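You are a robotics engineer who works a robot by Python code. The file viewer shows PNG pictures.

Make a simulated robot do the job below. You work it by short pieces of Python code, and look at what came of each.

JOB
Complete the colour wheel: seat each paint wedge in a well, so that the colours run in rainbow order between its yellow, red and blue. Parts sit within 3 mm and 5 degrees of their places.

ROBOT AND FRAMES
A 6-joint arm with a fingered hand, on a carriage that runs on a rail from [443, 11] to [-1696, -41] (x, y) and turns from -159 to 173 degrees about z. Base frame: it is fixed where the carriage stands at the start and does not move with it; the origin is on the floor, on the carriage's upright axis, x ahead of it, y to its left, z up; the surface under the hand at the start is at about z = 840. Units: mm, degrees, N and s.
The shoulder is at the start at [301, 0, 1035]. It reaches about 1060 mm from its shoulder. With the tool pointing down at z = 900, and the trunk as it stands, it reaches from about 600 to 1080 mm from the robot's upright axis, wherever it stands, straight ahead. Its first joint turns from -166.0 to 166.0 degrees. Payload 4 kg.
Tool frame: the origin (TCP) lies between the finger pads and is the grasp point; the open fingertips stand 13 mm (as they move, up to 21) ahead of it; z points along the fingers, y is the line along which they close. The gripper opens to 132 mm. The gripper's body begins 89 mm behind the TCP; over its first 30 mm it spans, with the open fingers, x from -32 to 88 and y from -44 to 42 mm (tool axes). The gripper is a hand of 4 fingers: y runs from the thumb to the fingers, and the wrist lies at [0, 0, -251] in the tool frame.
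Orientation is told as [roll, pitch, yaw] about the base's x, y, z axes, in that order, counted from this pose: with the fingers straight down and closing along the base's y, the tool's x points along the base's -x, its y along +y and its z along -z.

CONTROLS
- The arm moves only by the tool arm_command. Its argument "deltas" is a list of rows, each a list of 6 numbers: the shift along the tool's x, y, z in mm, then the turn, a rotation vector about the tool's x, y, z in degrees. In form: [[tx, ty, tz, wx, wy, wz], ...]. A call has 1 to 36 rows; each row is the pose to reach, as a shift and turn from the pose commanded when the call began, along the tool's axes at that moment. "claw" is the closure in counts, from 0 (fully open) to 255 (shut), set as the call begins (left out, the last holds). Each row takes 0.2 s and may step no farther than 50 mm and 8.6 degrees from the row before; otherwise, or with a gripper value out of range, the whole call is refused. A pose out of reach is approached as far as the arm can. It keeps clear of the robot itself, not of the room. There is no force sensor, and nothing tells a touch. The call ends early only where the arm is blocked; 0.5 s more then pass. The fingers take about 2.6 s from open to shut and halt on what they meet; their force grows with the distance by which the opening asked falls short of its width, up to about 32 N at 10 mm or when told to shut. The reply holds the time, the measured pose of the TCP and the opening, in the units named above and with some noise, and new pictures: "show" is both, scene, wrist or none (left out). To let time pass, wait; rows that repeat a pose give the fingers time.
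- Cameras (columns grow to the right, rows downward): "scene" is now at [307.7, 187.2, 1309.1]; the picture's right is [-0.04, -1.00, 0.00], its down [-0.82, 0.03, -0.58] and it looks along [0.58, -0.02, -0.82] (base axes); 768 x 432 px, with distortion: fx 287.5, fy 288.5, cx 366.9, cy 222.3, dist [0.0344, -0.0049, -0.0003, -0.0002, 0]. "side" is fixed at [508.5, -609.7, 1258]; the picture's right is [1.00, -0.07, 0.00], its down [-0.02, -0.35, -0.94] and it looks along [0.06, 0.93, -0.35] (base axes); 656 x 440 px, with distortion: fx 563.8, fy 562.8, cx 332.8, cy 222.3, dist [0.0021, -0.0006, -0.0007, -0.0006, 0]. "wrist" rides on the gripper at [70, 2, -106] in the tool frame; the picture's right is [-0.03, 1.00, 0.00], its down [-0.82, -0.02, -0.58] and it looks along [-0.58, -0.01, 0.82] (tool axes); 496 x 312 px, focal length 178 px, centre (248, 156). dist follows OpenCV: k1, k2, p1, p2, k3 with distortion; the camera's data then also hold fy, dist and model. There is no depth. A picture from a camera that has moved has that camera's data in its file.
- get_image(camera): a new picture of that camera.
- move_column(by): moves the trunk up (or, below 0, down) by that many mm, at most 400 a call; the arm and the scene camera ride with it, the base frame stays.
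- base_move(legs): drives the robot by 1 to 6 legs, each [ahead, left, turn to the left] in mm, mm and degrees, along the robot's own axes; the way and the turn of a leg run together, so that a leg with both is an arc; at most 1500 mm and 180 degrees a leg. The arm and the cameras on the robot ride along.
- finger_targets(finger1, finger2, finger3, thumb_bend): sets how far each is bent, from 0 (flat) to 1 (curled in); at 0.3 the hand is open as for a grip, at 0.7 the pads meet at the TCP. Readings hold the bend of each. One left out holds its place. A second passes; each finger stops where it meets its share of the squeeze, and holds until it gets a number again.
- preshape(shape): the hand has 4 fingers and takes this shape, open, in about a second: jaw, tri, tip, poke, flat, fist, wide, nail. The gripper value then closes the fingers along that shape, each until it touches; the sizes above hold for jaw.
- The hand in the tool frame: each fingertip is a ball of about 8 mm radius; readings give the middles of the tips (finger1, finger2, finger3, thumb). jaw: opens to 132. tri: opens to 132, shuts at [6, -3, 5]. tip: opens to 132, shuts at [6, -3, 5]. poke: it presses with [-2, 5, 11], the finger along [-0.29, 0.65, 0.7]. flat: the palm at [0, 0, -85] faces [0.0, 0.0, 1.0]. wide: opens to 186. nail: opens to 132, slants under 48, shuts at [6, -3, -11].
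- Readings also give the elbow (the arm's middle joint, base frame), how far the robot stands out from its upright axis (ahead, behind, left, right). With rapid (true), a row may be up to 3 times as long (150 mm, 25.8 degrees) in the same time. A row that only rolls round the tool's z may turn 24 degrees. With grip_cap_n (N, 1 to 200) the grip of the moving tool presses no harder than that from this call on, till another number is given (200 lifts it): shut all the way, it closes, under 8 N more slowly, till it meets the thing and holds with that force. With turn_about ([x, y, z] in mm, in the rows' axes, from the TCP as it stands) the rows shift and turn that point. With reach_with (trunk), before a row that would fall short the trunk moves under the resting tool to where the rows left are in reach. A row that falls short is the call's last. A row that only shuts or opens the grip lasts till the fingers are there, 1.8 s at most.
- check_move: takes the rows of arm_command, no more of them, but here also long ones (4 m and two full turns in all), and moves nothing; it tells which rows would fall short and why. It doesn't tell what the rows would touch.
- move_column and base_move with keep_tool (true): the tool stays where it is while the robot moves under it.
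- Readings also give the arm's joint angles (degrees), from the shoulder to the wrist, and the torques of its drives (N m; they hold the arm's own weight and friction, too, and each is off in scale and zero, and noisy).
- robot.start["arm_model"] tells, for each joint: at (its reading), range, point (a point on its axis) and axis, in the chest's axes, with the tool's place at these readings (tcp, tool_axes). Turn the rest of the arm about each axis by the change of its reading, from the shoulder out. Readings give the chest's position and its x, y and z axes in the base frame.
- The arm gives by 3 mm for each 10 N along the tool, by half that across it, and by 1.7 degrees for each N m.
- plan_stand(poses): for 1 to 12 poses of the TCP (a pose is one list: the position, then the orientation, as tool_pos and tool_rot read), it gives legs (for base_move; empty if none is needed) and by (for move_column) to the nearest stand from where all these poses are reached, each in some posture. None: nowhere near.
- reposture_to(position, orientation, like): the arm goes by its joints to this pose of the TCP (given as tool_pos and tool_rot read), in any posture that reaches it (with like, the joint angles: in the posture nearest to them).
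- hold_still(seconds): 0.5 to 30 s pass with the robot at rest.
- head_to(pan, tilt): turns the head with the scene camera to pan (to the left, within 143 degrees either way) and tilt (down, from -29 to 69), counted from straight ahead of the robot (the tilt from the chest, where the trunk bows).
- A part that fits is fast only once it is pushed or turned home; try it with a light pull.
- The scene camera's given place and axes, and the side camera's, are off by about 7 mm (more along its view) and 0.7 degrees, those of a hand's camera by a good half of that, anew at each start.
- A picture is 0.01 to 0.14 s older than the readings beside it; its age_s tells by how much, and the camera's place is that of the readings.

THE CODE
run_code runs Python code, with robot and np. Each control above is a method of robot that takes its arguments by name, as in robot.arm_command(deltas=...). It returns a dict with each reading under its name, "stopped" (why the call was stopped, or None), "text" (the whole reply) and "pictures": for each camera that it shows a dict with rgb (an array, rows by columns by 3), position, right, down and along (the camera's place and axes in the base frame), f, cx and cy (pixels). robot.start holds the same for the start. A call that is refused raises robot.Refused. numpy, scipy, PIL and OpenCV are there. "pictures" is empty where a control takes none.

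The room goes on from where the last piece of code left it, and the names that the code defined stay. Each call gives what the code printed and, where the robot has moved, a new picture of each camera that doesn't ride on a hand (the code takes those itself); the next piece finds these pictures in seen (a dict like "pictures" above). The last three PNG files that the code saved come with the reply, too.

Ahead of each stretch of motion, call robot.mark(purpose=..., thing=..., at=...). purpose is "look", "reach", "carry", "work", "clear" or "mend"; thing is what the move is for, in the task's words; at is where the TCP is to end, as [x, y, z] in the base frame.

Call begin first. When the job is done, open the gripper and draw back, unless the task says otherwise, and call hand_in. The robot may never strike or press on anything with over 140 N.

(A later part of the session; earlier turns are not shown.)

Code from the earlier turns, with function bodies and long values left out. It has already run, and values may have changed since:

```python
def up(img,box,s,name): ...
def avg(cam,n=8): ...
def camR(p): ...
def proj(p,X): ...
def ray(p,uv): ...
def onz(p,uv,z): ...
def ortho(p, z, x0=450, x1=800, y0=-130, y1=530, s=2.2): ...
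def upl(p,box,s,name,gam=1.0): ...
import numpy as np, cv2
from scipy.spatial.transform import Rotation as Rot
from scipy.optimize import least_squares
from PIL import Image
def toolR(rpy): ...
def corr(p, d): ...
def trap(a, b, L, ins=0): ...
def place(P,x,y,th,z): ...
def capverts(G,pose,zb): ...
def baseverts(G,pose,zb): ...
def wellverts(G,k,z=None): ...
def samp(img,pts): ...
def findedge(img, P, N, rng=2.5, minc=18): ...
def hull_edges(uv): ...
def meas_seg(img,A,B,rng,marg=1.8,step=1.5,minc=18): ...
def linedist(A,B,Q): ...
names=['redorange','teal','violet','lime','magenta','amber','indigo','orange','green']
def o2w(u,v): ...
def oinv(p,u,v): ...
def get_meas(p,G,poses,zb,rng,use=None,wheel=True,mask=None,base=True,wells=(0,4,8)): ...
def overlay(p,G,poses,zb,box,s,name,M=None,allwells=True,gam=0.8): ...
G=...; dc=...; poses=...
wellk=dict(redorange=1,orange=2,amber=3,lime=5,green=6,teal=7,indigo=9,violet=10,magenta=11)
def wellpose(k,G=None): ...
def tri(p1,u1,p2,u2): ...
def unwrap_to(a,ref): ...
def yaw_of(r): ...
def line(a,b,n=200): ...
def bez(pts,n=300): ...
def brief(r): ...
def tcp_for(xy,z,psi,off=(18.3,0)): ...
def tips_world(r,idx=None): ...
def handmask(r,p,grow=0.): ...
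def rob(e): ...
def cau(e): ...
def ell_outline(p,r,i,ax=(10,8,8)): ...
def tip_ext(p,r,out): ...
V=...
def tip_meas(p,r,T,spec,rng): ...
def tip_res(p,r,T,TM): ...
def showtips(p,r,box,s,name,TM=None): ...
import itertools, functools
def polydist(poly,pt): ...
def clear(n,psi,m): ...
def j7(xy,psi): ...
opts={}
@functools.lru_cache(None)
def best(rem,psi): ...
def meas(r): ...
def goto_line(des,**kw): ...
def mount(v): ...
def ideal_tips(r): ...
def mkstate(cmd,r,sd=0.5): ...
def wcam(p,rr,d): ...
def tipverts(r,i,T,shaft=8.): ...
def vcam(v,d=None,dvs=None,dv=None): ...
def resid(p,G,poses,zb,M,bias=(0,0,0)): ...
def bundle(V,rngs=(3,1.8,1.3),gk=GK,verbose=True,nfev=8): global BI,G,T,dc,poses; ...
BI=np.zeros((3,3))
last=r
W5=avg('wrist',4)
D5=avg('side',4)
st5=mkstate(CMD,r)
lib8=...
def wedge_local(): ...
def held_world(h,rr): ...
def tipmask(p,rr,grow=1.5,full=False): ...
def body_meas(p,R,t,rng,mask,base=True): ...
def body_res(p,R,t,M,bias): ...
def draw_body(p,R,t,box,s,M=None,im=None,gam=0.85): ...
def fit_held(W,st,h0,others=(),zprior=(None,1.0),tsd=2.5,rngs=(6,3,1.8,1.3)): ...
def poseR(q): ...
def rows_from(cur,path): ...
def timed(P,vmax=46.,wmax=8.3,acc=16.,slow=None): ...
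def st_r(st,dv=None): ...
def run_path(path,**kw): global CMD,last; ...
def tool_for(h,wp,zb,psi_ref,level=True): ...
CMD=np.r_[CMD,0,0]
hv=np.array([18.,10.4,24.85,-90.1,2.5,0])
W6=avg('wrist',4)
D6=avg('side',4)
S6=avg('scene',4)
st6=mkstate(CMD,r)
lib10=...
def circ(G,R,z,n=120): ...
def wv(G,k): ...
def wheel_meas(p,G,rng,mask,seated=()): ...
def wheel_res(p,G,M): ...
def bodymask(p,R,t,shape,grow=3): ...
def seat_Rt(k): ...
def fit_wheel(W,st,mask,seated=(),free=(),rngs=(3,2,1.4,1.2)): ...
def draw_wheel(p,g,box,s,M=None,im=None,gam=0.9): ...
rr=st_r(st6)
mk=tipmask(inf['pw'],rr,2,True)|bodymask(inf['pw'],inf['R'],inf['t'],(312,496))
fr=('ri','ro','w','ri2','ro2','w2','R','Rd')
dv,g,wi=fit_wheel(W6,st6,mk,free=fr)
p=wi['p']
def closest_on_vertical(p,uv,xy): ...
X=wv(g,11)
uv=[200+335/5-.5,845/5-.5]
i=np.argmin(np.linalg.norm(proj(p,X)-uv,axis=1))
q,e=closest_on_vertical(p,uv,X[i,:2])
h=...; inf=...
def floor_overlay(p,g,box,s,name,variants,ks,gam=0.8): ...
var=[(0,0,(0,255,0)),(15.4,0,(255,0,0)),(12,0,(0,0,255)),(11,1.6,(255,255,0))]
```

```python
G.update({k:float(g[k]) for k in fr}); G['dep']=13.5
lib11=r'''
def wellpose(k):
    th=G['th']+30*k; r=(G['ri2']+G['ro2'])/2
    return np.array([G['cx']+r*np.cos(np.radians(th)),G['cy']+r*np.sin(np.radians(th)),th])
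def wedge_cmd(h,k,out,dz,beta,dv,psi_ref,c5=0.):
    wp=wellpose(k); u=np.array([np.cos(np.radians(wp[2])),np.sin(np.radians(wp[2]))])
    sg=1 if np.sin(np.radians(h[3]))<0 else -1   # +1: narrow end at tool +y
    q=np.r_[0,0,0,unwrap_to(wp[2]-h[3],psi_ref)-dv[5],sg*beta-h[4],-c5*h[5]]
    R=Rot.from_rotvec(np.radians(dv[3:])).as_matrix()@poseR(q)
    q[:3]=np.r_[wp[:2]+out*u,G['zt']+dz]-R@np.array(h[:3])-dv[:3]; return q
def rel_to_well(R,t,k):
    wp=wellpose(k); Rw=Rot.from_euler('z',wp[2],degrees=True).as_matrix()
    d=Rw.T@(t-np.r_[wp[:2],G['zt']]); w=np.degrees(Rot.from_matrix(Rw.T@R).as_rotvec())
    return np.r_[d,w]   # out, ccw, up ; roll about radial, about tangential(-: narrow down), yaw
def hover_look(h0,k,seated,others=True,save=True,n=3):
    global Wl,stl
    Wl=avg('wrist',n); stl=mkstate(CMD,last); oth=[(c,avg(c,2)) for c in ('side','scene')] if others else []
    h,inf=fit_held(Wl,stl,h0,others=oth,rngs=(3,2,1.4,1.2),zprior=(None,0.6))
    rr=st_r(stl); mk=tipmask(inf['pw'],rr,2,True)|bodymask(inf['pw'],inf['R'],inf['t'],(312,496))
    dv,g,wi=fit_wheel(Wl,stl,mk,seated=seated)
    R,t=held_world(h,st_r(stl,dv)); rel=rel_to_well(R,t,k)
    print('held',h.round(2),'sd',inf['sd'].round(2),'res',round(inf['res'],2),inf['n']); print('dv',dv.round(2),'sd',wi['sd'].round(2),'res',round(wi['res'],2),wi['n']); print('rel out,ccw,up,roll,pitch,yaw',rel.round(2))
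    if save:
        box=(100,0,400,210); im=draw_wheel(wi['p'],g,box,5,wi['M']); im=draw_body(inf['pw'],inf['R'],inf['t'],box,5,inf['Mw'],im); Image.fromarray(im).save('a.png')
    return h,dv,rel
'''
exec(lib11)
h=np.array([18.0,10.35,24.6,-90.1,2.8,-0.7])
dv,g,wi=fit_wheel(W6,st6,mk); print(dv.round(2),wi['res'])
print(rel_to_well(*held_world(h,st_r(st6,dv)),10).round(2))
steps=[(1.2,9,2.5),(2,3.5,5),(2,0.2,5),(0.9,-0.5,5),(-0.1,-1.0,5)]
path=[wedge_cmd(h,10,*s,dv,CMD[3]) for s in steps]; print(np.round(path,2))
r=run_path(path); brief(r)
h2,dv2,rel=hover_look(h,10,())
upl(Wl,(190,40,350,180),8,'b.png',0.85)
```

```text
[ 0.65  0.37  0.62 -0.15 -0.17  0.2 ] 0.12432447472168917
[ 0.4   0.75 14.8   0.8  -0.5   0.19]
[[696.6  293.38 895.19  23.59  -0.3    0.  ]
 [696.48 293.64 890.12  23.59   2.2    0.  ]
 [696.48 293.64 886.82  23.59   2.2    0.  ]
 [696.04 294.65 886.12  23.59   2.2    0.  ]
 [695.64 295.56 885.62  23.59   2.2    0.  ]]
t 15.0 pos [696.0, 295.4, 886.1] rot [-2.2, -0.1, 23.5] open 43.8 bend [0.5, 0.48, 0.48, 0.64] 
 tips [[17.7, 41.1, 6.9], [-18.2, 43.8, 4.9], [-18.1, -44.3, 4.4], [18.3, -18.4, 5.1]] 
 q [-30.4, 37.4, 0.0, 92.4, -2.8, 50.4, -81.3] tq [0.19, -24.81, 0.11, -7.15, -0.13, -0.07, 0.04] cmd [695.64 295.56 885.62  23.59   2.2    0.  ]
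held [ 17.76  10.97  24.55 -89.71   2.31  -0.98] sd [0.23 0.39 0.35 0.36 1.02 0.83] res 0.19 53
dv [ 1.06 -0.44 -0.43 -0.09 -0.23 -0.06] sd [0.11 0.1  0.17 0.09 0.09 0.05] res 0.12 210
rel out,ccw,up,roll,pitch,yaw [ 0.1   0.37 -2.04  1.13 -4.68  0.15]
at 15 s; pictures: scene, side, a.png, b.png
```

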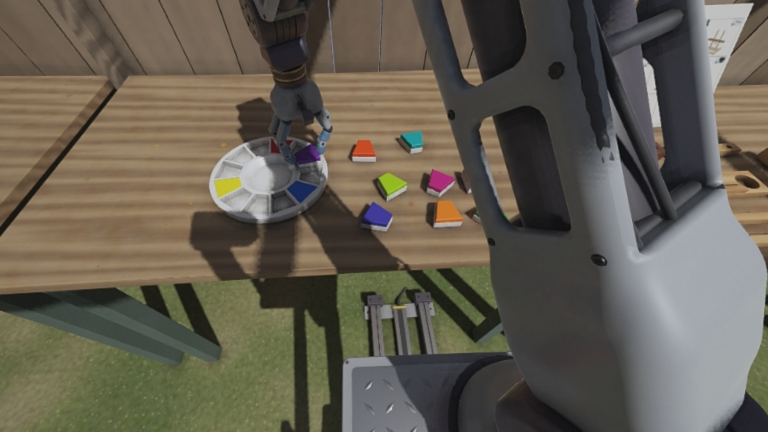

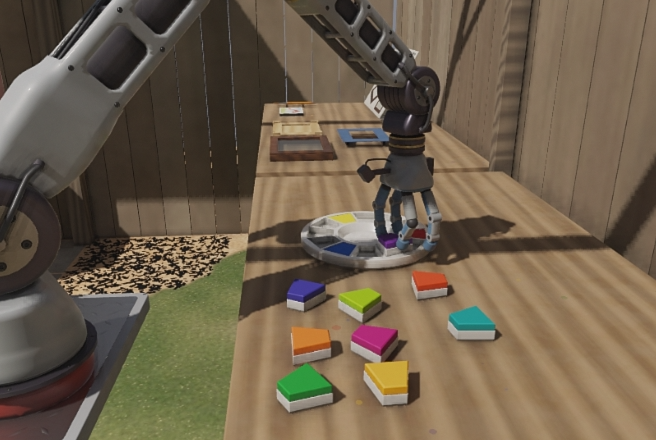

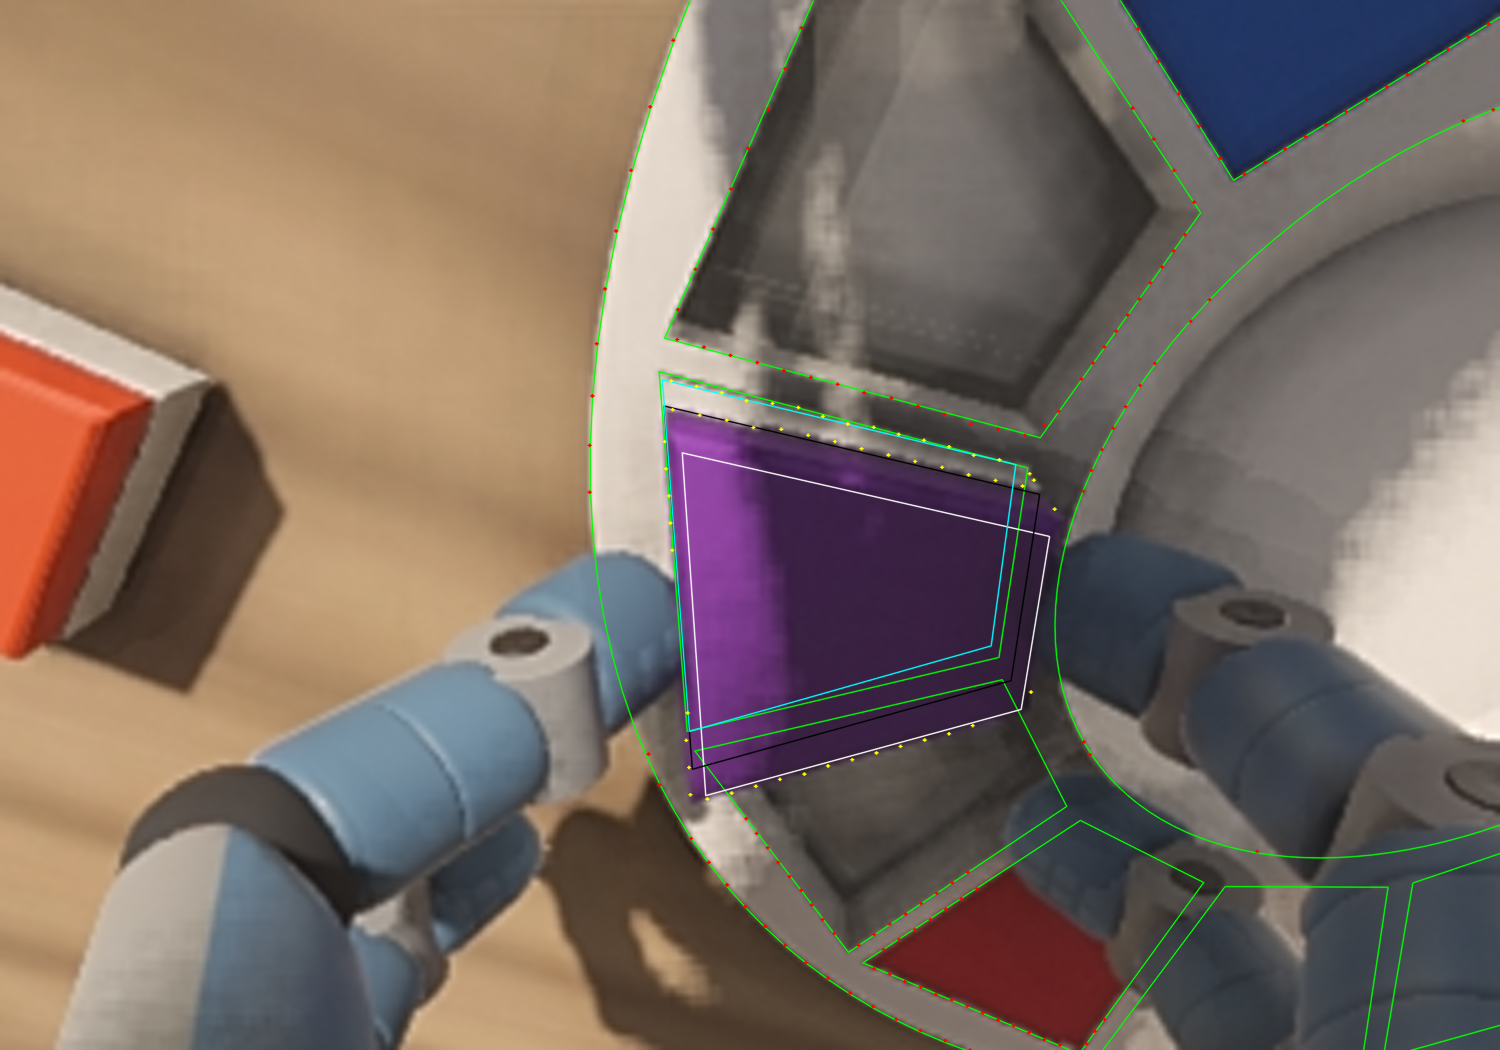

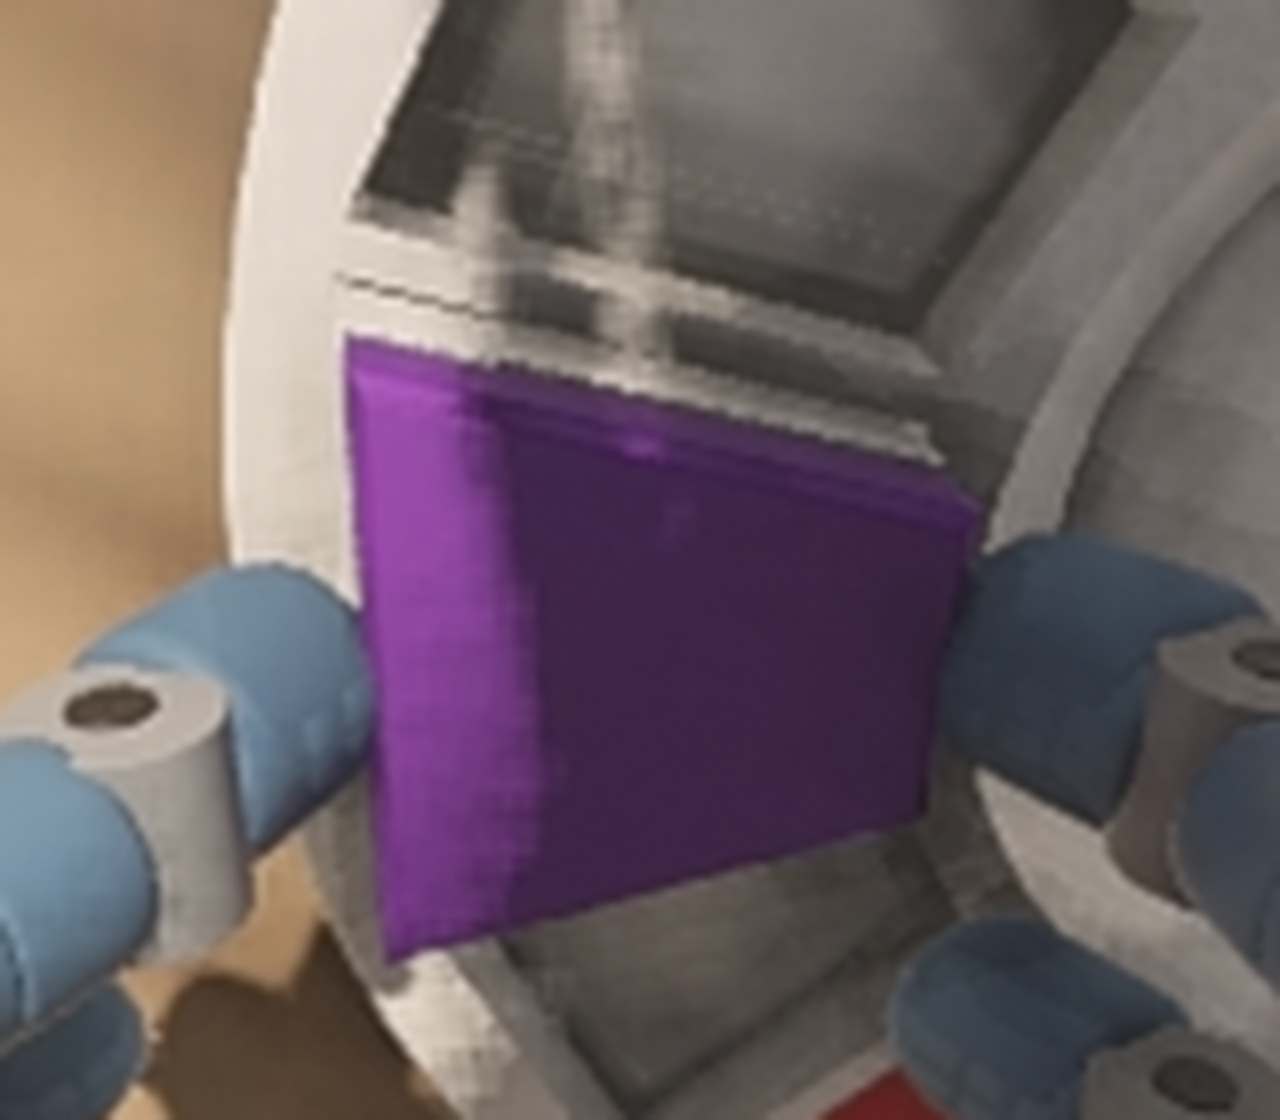

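```python
hh=(h+h2)/2
steps=[(-0.1,-3.8,3),(0,-6.5,1.5),(0,-9.0,0.8)]
path=[wedge_cmd(hh,10,*s,dv2,CMD[3]) for s in steps]; print(np.round(path,2))
r=run_path(path); brief(r)
h3,dv3,rel=hover_look(hh,10,(),others=False)
upl(avg('side',3),(340,190,460,280),10,'b.png',0.85)
```

```text
[[695.51 295.25 883.57  23.65   0.45   0.  ]
 [695.81 294.57 880.59  23.65  -1.05   0.  ]
 [695.93 294.3  877.95  23.65  -1.75   0.  ]]
t 16.0 pos [695.4, 295.0, 876.5] rot [2.0, 0.1, 23.7] open 43.7 bend [0.5, 0.48, 0.48, 0.63] 
 tips [[17.7, 41.1, 6.9], [-18.2, 43.8, 4.9], [-18.1, -44.3, 4.4], [18.3, -18.4, 5.1]] 
 q [-28.7, 37.8, 0.0, 93.1, 2.6, 49.0, -86.6] tq [-0.97, -24.51, 0.15, -6.37, 0.55, 0.05, 0.04] cmd [695.93 294.3  877.95  23.65  -1.75   0.  ]
held [ 17.45  10.84  24.14 -89.52   1.55  -2.98] sd [0.6  0.61 0.48 0.47 1.66 1.91] res 0.17 35
dv [ 0.25  0.21 -0.22  0.04 -0.07 -0.04] sd [0.11 0.09 0.16 0.09 0.08 0.05] res 0.11 219
rel out,ccw,up,roll,pitch,yaw [-1.17 -0.09 -8.29  3.06  0.19  0.35]
at 16 s; pictures: scene, side, a.png, b.png
```

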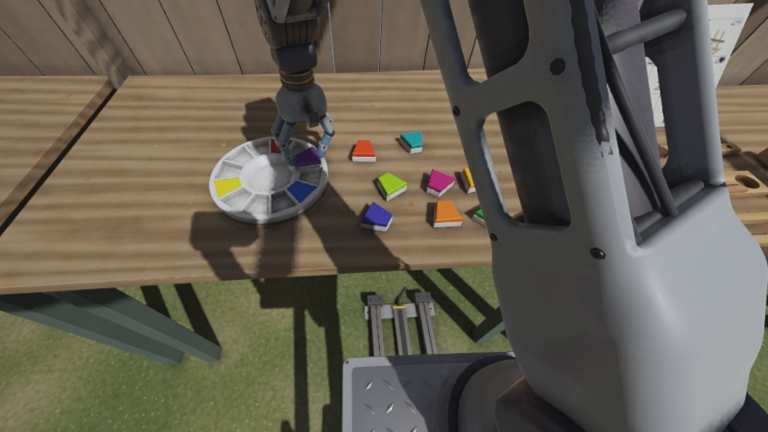

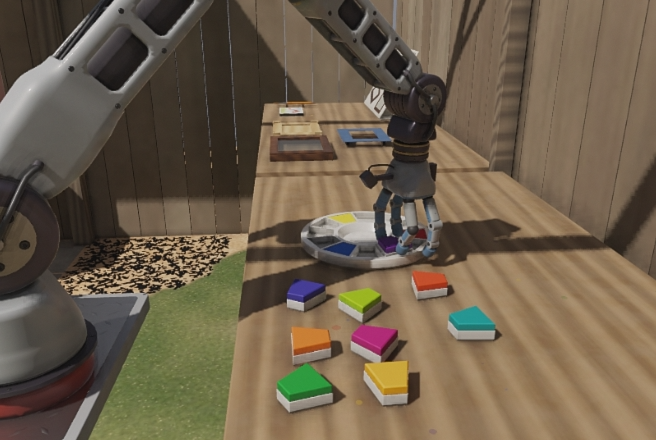

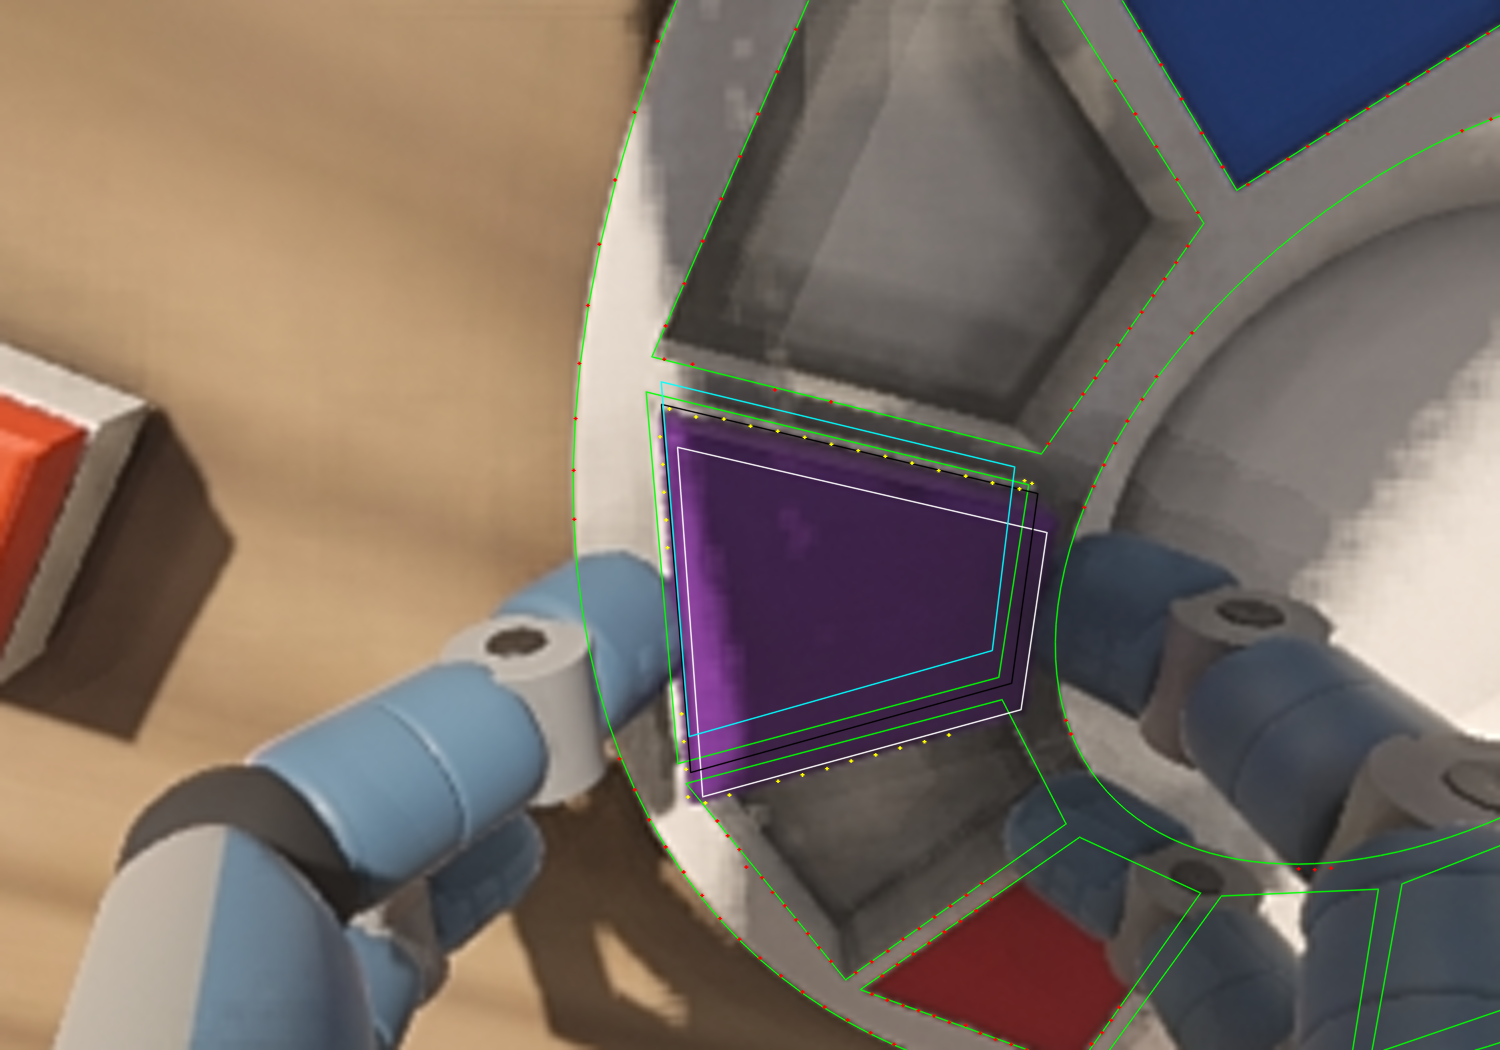

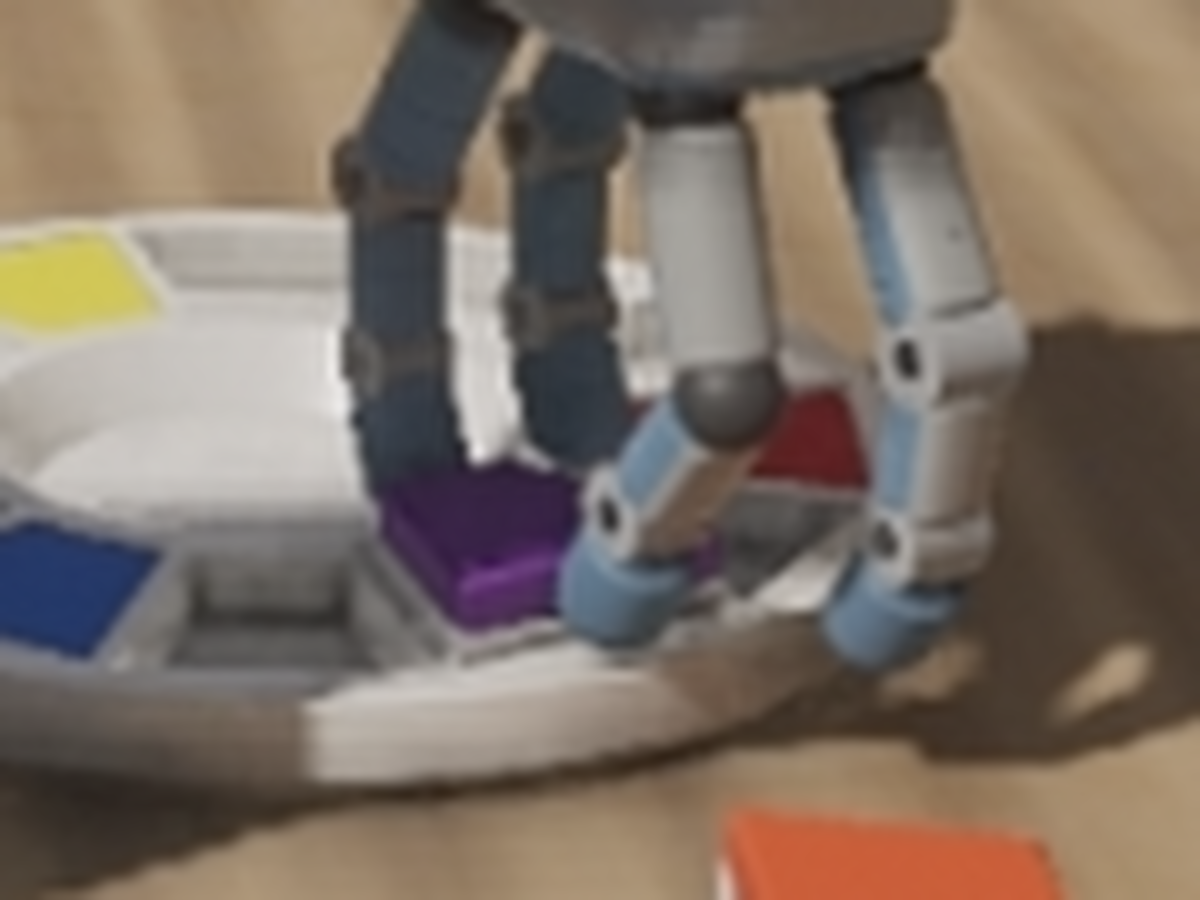

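```python
robot.mark(purpose='clear',thing='violet paint wedge',at=[*CMD[:2].round(1).tolist(),930])
r=robot.finger_targets(finger1=0.47,thumb_bend=0.52); last=r; brief(r)
lib12=r'''
def check_seat(k,name='a.png',n=3):
    W=avg('wrist',n); st=mkstate(CMD,last); rr=st_r(st); p=wcam(W,rr,dc[2])
    dv,g,wi=fit_wheel(W,st,tipmask(p,rr,2,True),seated=tuple(seated)+(k,))
    p=wi['p']; rr=st_r(st,dv); mk=tipmask(p,rr,2); R0_,t0=seat_Rt(k); x=np.zeros(6)
    RT=lambda x:(R0_@Rot.from_rotvec(np.radians(x[3:])).as_matrix(),t0+R0_@x[:3])
    for rng in (3.5,2.5,1.5,1.2):
        M=body_meas(p,*RT(x),rng,mk,base=False)
        x=least_squares(lambda x:np.r_[cau(body_res(p,*RT(x),M,BI[2])/0.3)*.4,x/[1,1,4,2,2,2]],x).x
    print('dv',dv.round(2),'seat offset (out,ccw,up,roll,pitch,yaw)',x.round(2),'depth',round(G['dep']-x[2],1))
    box=(130,10,370,200); im=draw_wheel(p,g,box,6); im=draw_body(p,*RT(x),box,6,M,im); Image.fromarray(im).save(name)
    return x,W
'''
exec(lib12); seated=[]
x,Wc=check_seat(10)
upl(avg('side',3),(340,190,460,280),10,'b.png',0.85)
def clear(n,psi,m,yi):
    R=toolR([0,0,psi]); c=poses[n][:2]; poly=place(trap(G['a'],G['b'],G['L']),*poses[m],0)[:,:2]
    return min(polydist(poly,c+(R@np.array([x,y,0]))[:2])-10 for x,y in [(0,40),(0,45),(0,-39),(0,-44),(-36.3,yi+1),(-36.3,yi+6),(-36.3,-yi-1),(-36.3,-yi-6)])
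rest=[n for n in names if n!='violet']
for n in rest:
    for i,(p1,p2,s,bl) in enumerate(opts[n]):
        opts[n][i]=(float(p1),float(p2),s,{yi:{m:round(clear(n,p1,m,yi),1) for m in rest if m!=n and clear(n,p1,m,yi)<8} for yi in (44,56)}); print(n,opts[n][i])
kn={k:n for n,k in wellk.items()}
@functools.lru_cache(None)
def best(rem,psi):
    if not rem: return (0,())
    b=(1e9,())
    for n in rem:
        for p1,p2,s,bl in opts[n]:
            nb=kn.get((wellk[n]+(1 if s>0 else -1))%12); yi=56 if (nb is not None and nb not in rem) else 44
            if any(m in rem and d<6 for m,d in bl[yi].items()): continue
            c,seq=best(tuple(m for m in rem if m!=n),p2)
            c+=max(abs(p1-psi),60)+0.3*abs(p1-psi)+abs(p2-p1)+(10 if yi>44 else 0)
            if c<b[0]: b=(c,((n,p1,p2,s,yi),)+seq)
    return b
print(best(tuple(rest),23.7))
```

```text
t 16.8 pos [695.1, 295.5, 876.6] rot [2.0, 0.0, 23.7] open 69.2 bend [0.47, 0.48, 0.48, 0.52] 
 tips [[17.6, 45.9, 5.0], [-18.2, 43.8, 4.9], [-18.1, -44.3, 4.4], [18.3, -37.0, 5.8]] 
 q [-28.7, 37.7, 0.0, 93.2, 2.6, 49.0, -86.5] tq [0.46, -24.66, 0.16, -7.07, 0.03, -0.01, 0.04] cmd [695.93 294.3  877.95  23.65  -1.75   0.  ]
dv [-0.19  0.77 -0.13  0.05 -0.09 -0.04] seat offset (out,ccw,up,roll,pitch,yaw) [-0.11 -0.48  3.32  1.42 -0.14  0.26] depth 10.2
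redorange (87.4, -66.3, -90, {44: {}, 56: {}})
redorange (-92.6, 113.7, 90, {44: {}, 56: {}})
teal (-78.8, 113.7, -90, {44: {}, 56: {}})
lime (-235.3, 53.7, -90, {44: {}, 56: {'indigo': 5.9}})
lime (-55.3, -126.3, 90, {44: {}, 56: {}})
magenta (-122.8, -126.3, -90, {44: {'amber': -7.6, 'orange': -16.4}, 56: {'amber': -11.7, 'orange': -25.5}})
magenta (57.2, 53.7, 90, {44: {}, 56: {}})
amber (3.3, -6.3, -90, {44: {'magenta': -5.7}, 56: {'magenta': -5.7}})
amber (-176.7, -186.3, 90, {44: {'magenta': -4.7}, 56: {'magenta': -4.7}})
indigo (-28.2, -186.3, -90, {44: {}, 56: {}})
indigo (-208.2, -6.3, 90, {44: {}, 56: {}})
orange (-87.6, -216.3, 90, {44: {'magenta': -3.2}, 56: {'magenta': -3.2}})
green (-59.6, 83.7, -90, {44: {}, 56: {'amber': 0.4}})
green (-239.6, -96.3, 90, {44: {'orange': 6.2}, 56: {'orange': 3.5}})
(1443.44, (('magenta', 57.2, 53.7, 90, 44), ('amber', 3.3, -6.3, -90, 44), ('lime', -55.3, -126.3, 90, 44), ('orange', -87.6, -216.3, 90, 56), ('green', -239.6, -96.3, 90, 44), ('teal', -78.8, 113.7, -90, 56), ('redorange', 87.4, -66.3, -90, 44), ('indigo', -28.2, -186.3, -90, 44)))
at 17 s; pictures: scene, side, a.png, b.png
```

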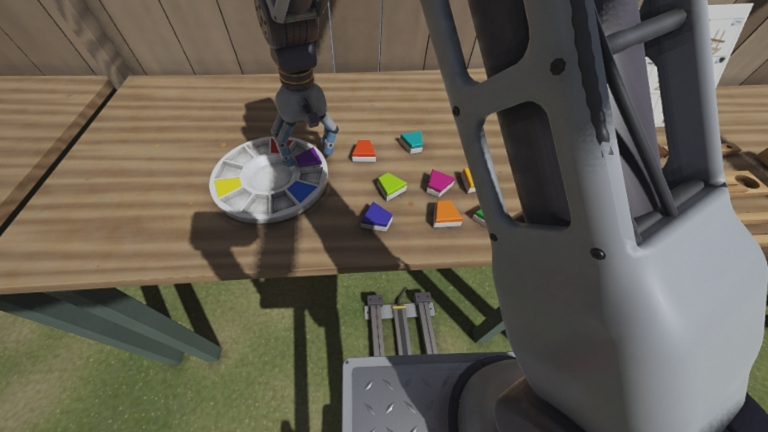

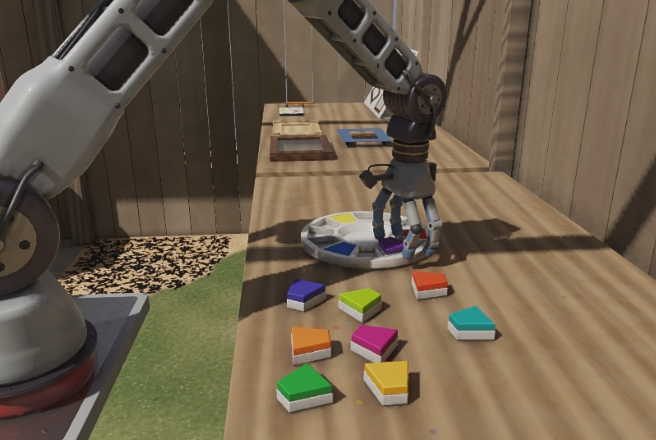

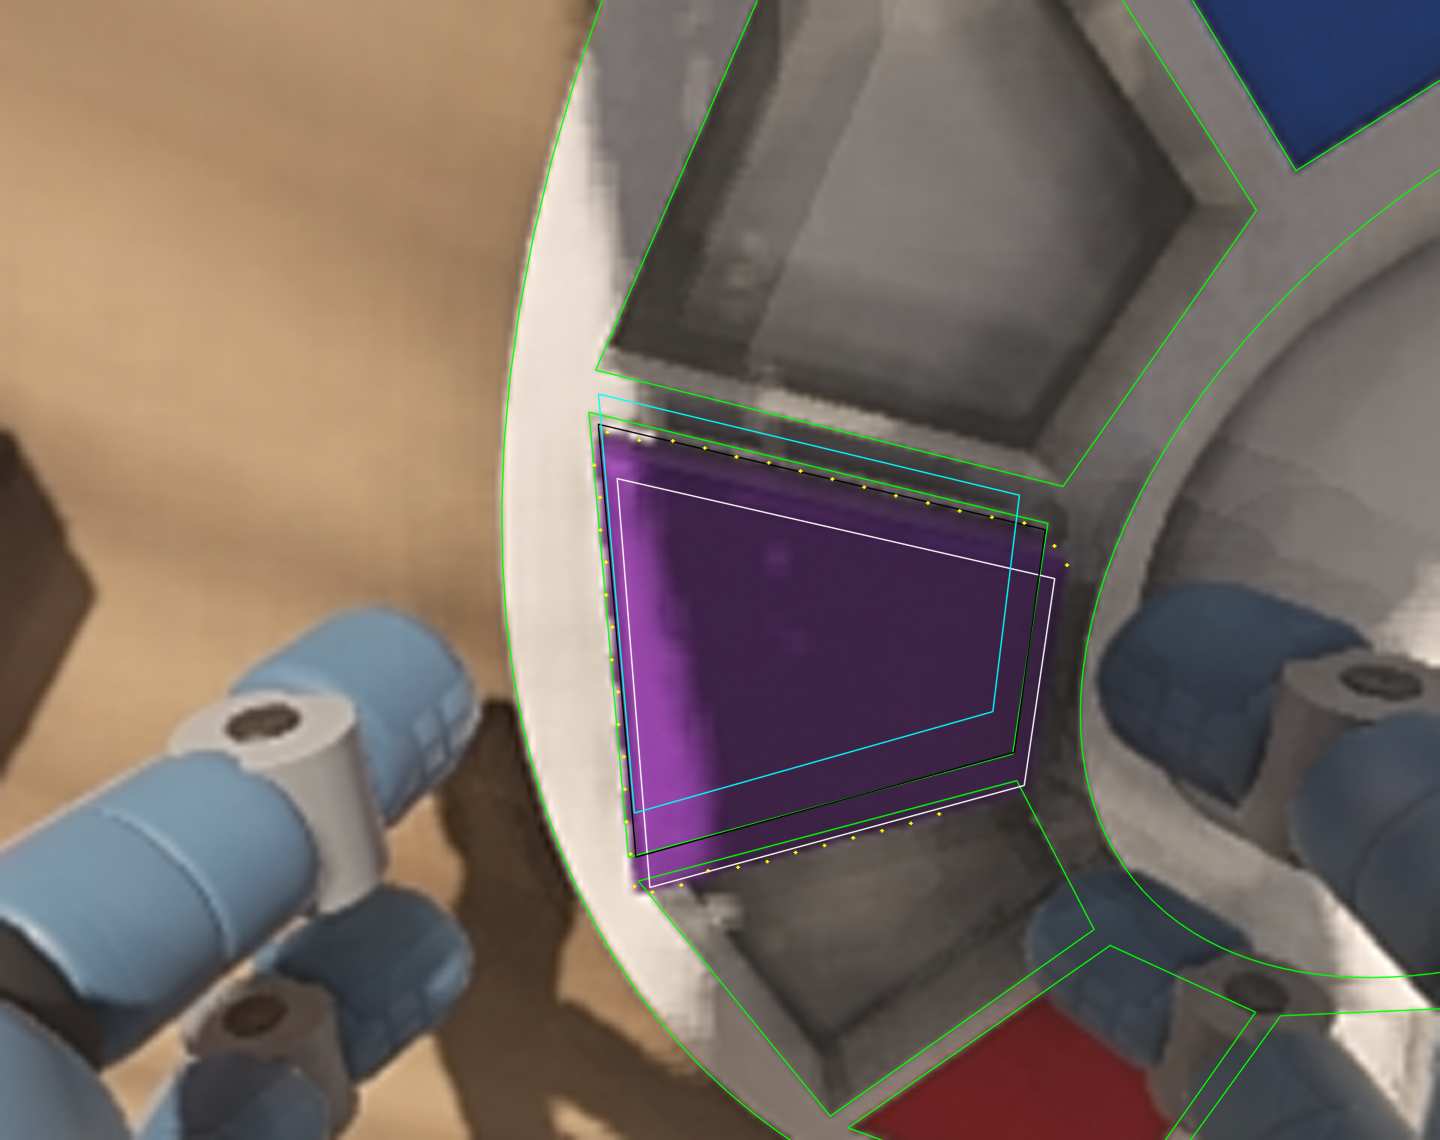

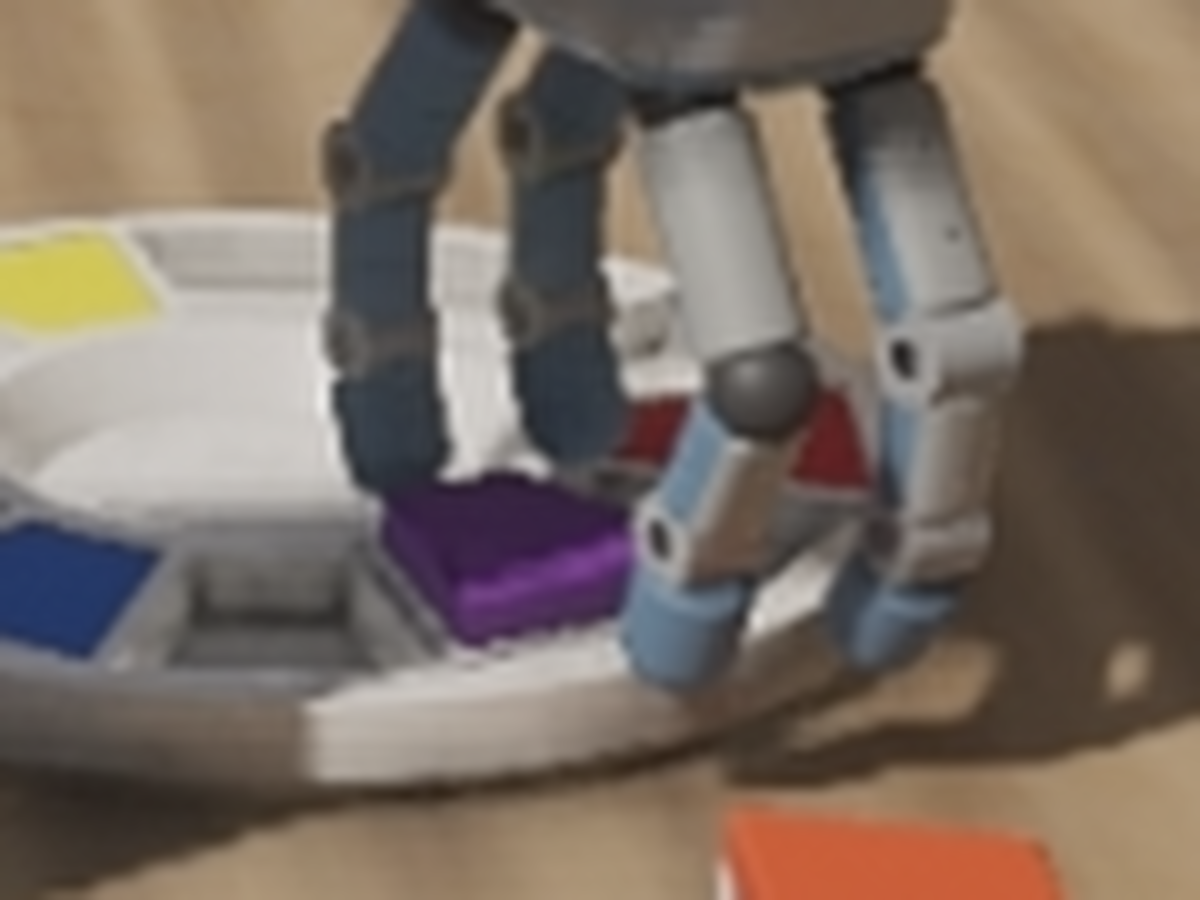

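```python
seated=[10]; G['dep']=12.
lib13=r'''
def arc(a,b,za,zb_):
    a=np.array(a,float); b=np.array(b,float); a1=a.copy(); a1[2]=za; b1=b.copy(); b1[2]=zb_
    return bez([a,a1,a1,b1,b1,b],500)
def slow_ends(a,b):
    return lambda P: np.minimum(10+1.1*np.linalg.norm(P[:,:3]-a[:3],axis=1),7+0.9*np.linalg.norm(P[:,:3]-b[:3],axis=1))
def reach(n,psi,s,label):
    psi=unwrap_to(poses[n][2]+s,psi)
    tg=np.r_[tcp_for(poses[n],G['z0']+24.0,psi,off=(18.,0.)),0,0]
    path=timed(arc(CMD,tg,945,945),vmax=47,wmax=8.4,acc=18,slow=slow_ends(CMD,tg))
    c=robot.check_move(deltas=rows_from(CMD,path))['text']; print(len(path),c.split('\n')[0])
    assert c.startswith('every row')
    robot.mark(purpose='reach',thing=label+' paint wedge',at=tg[:3].round(1).tolist())
    r=run_path(path); brief(r)
    return look_grasp(s)
def look_grasp(s,name='b.png'):
    global Wg
    Wg=avg('wrist',3); st=mkstate(CMD,last)
    h,inf=fit_held(Wg,st,[18,0,24,-s,0,0],tsd=0.2,zprior=(None,0.8),rngs=(5,3,1.8,1.3))
    print('on table, in tool',h.round(2),round(inf['res'],2),inf['n'])
    Image.fromarray(draw_body(inf['pw'],inf['R'],inf['t'],(120,20,400,230),4,inf['Mw'])).save(name)
    return h
'''
exec(lib13)
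hg=reach('magenta',57.2,90,'magenta')
D7=avg('side',4); S7=avg('scene',4)
p=corr(D7,dc[1]); im=draw_body(p,*seat_Rt(10),(340,215,440,280),12); Image.fromarray(im).save('a.png')
```

```text
11 every row is in reach
t 19.4 pos [614.2, 30.3, 866.6] rot [0.0, -0.1, 57.1] open 68.0 bend [0.47, 0.48, 0.48, 0.52] 
 tips [[17.5, 45.7, 4.8], [-18.2, 43.8, 4.9], [-18.1, -44.3, 4.4], [18.1, -38.3, 5.3]] 
 q [-4.0, 22.9, 0.0, 123.7, 0.1, 33.4, -143.0] tq [0.08, -18.38, 0.31, -5.29, -0.08, -0.1, 0.06] cmd [613.69  28.41 867.74  57.07   0.     0.  ]
on table, in tool [ 18.07   0.95  23.63 -90.36  -0.02   0.01] 0.12 73
at 19 s; pictures: scene, side, b.png, a.png
```

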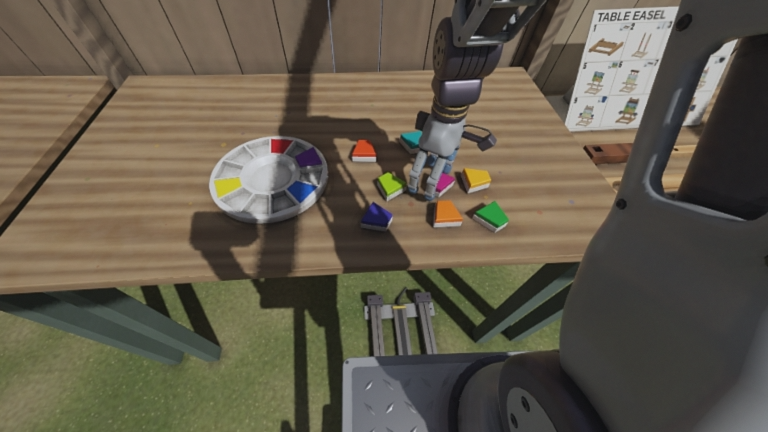

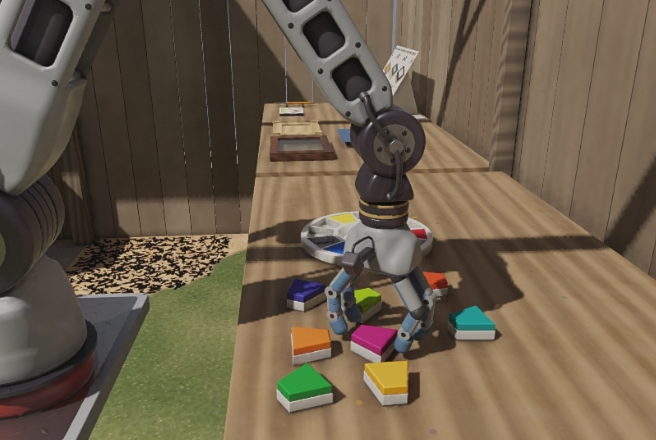

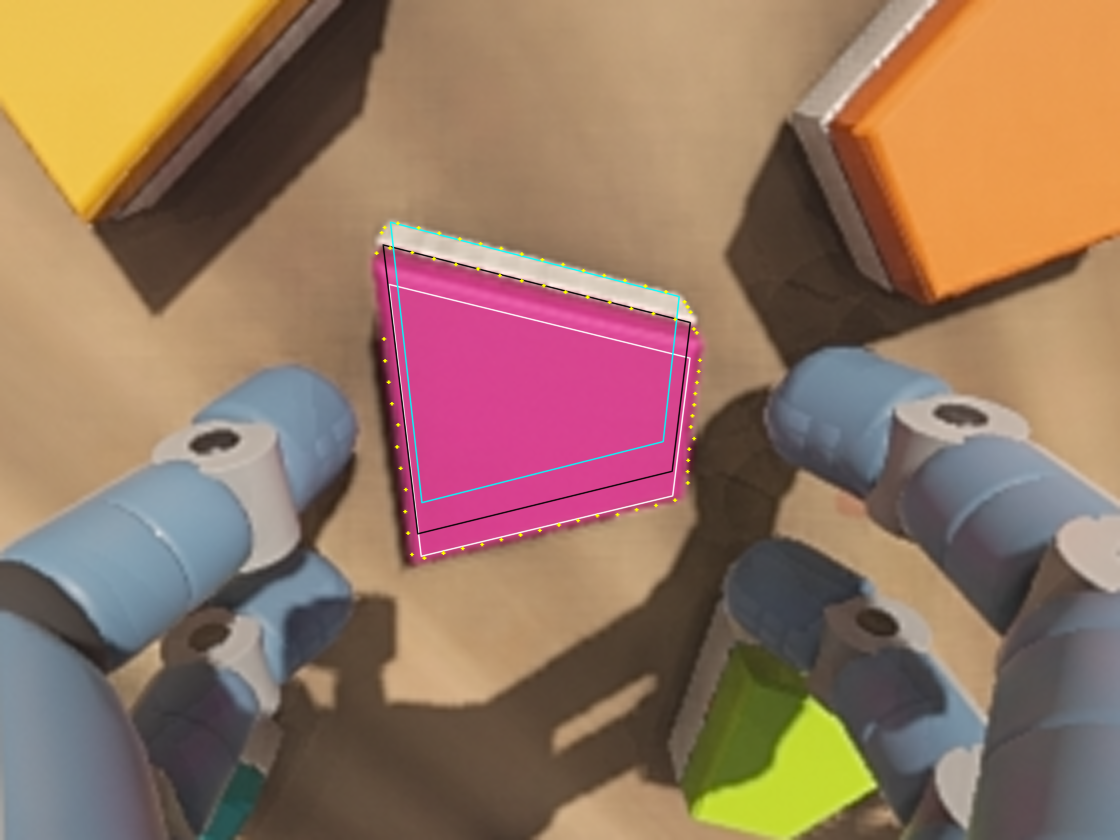

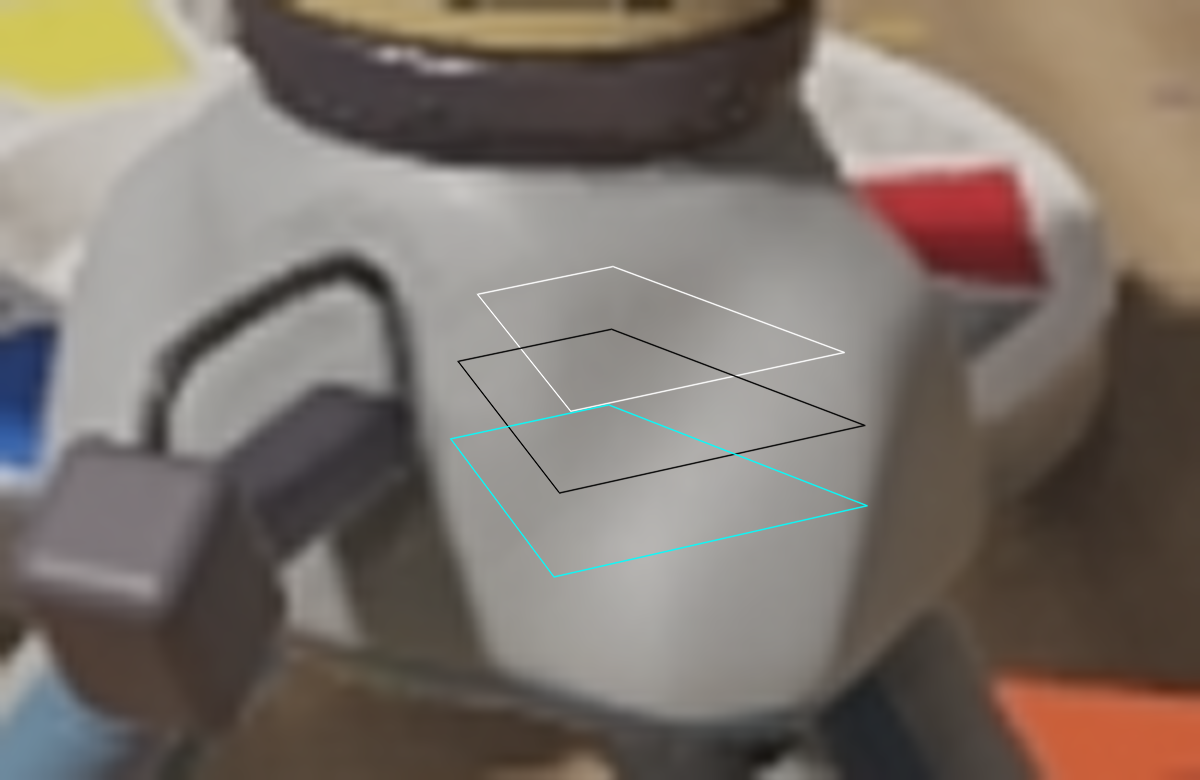

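```python
r=robot.finger_targets(finger1=0.62,thumb_bend=0.565); last=r; brief(r)
hg2=look_grasp(90)
```

```text
t 20.7 pos [613.8, 30.1, 867.0] rot [0.0, -0.2, 57.0] open 45.8 bend [0.57, 0.48, 0.48, 0.55] 
 tips [[18.2, 28.9, 6.0], [-18.2, 43.8, 4.9], [-18.1, -44.3, 4.4], [17.9, -32.6, 4.5]] 
 q [-4.1, 22.8, 0.0, 123.7, 0.1, 33.5, -142.9] tq [0.34, -18.08, 0.26, -5.51, -0.07, 0.01, 0.06] cmd [613.69  28.41 867.74  57.07   0.     0.  ]
on table, in tool [ 18.3   -1.81  24.28 -90.29  -0.01   0.01] 0.08 60
at 21 s; pictures: scene, side, b.png
```

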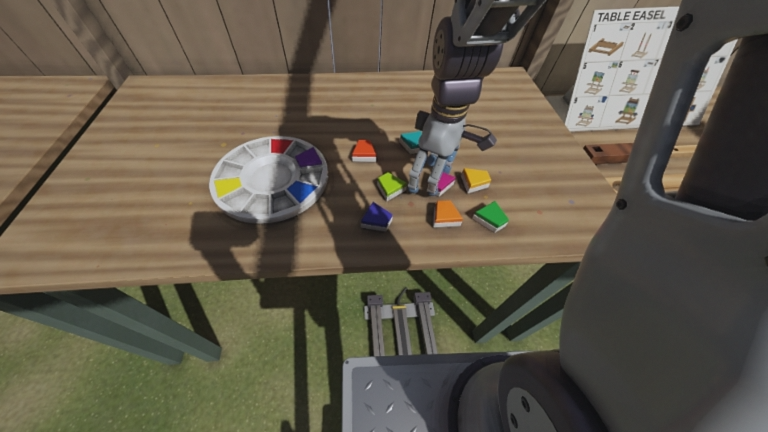

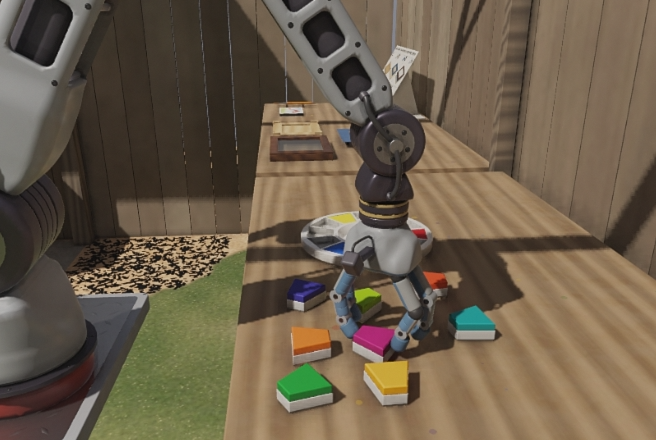

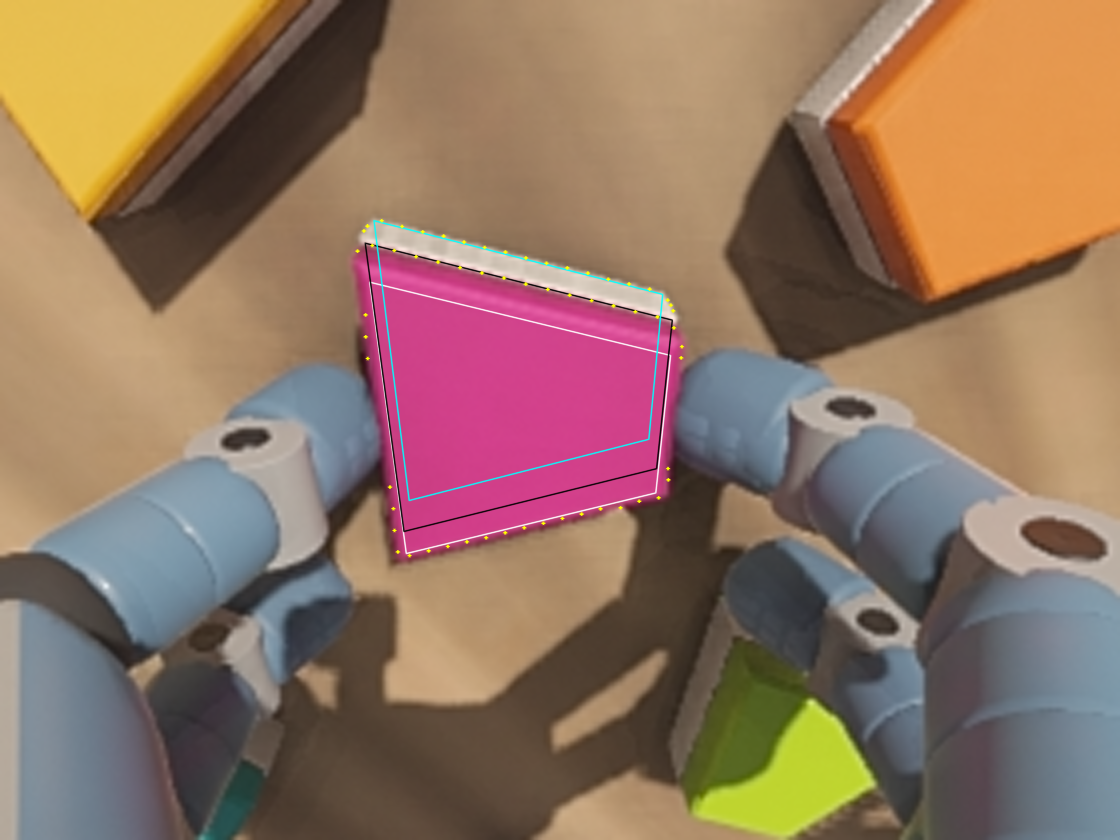

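```python
lib14=r'''
DV0=np.array([0.4,0.3,0.,0,0,0])
def carry(n,h,psi,label):
    tg=wedge_cmd(h,wellk[n],1.8,14.,4.5,DV0,psi)
    path=timed(arc(CMD,tg,950,950),vmax=45,wmax=8.2,acc=14,slow=slow_ends(CMD,tg))
    c=robot.check_move(deltas=rows_from(CMD,path))['text']; print(len(path),c.split('\n')[0])
    assert c.startswith('every row')
    robot.mark(purpose='carry',thing=label+' paint wedge',at=[*tg[:2].round(1).tolist(),877])
    r=run_path(path); brief(r)
    h=np.array(h); tp=np.array(r['fingertips']); h[1]=(tp[0,1]+tp[3,1])/2
    return hover_look(h,wellk[n],seated)
'''
exec(lib14)
h0=hg2.copy(); h0[4]=0.8
h,dv,rel=carry('magenta',h0,53.7,'magenta')
```

```text
12 every row is in reach
t 23.5 pos [720.9, 342.3, 901.3] rot [-3.6, 0.1, 54.1] open 39.3 bend [0.6, 0.48, 0.48, 0.56] 
 tips [[18.1, 24.0, 6.1], [-18.2, 43.8, 4.9], [-18.1, -44.3, 4.4], [17.8, -30.3, 4.9]] 
 q [-33.3, 41.0, 0.0, 83.0, -4.2, 54.9, -108.3] tq [0.91, -26.62, 0.23, -7.23, 0.04, -0.11, -0.02] cmd [720.26 340.6  900.31  53.98   3.7    0.  ]
held [ 17.28  -5.11  24.13 -98.12   0.19   2.35] sd [0.63 0.49 0.53 1.25 1.76 1.58] res 0.39 11
dv [ 1.09  0.6  -0.16 -0.06 -0.15  0.12] sd [0.14 0.14 0.19 0.11 0.08 0.06] res 0.1 231
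rel out,ccw,up,roll,pitch,yaw [ 5.56  1.71 14.21 -2.   -4.21 -7.79]
at 24 s; pictures: scene, side, a.png
```

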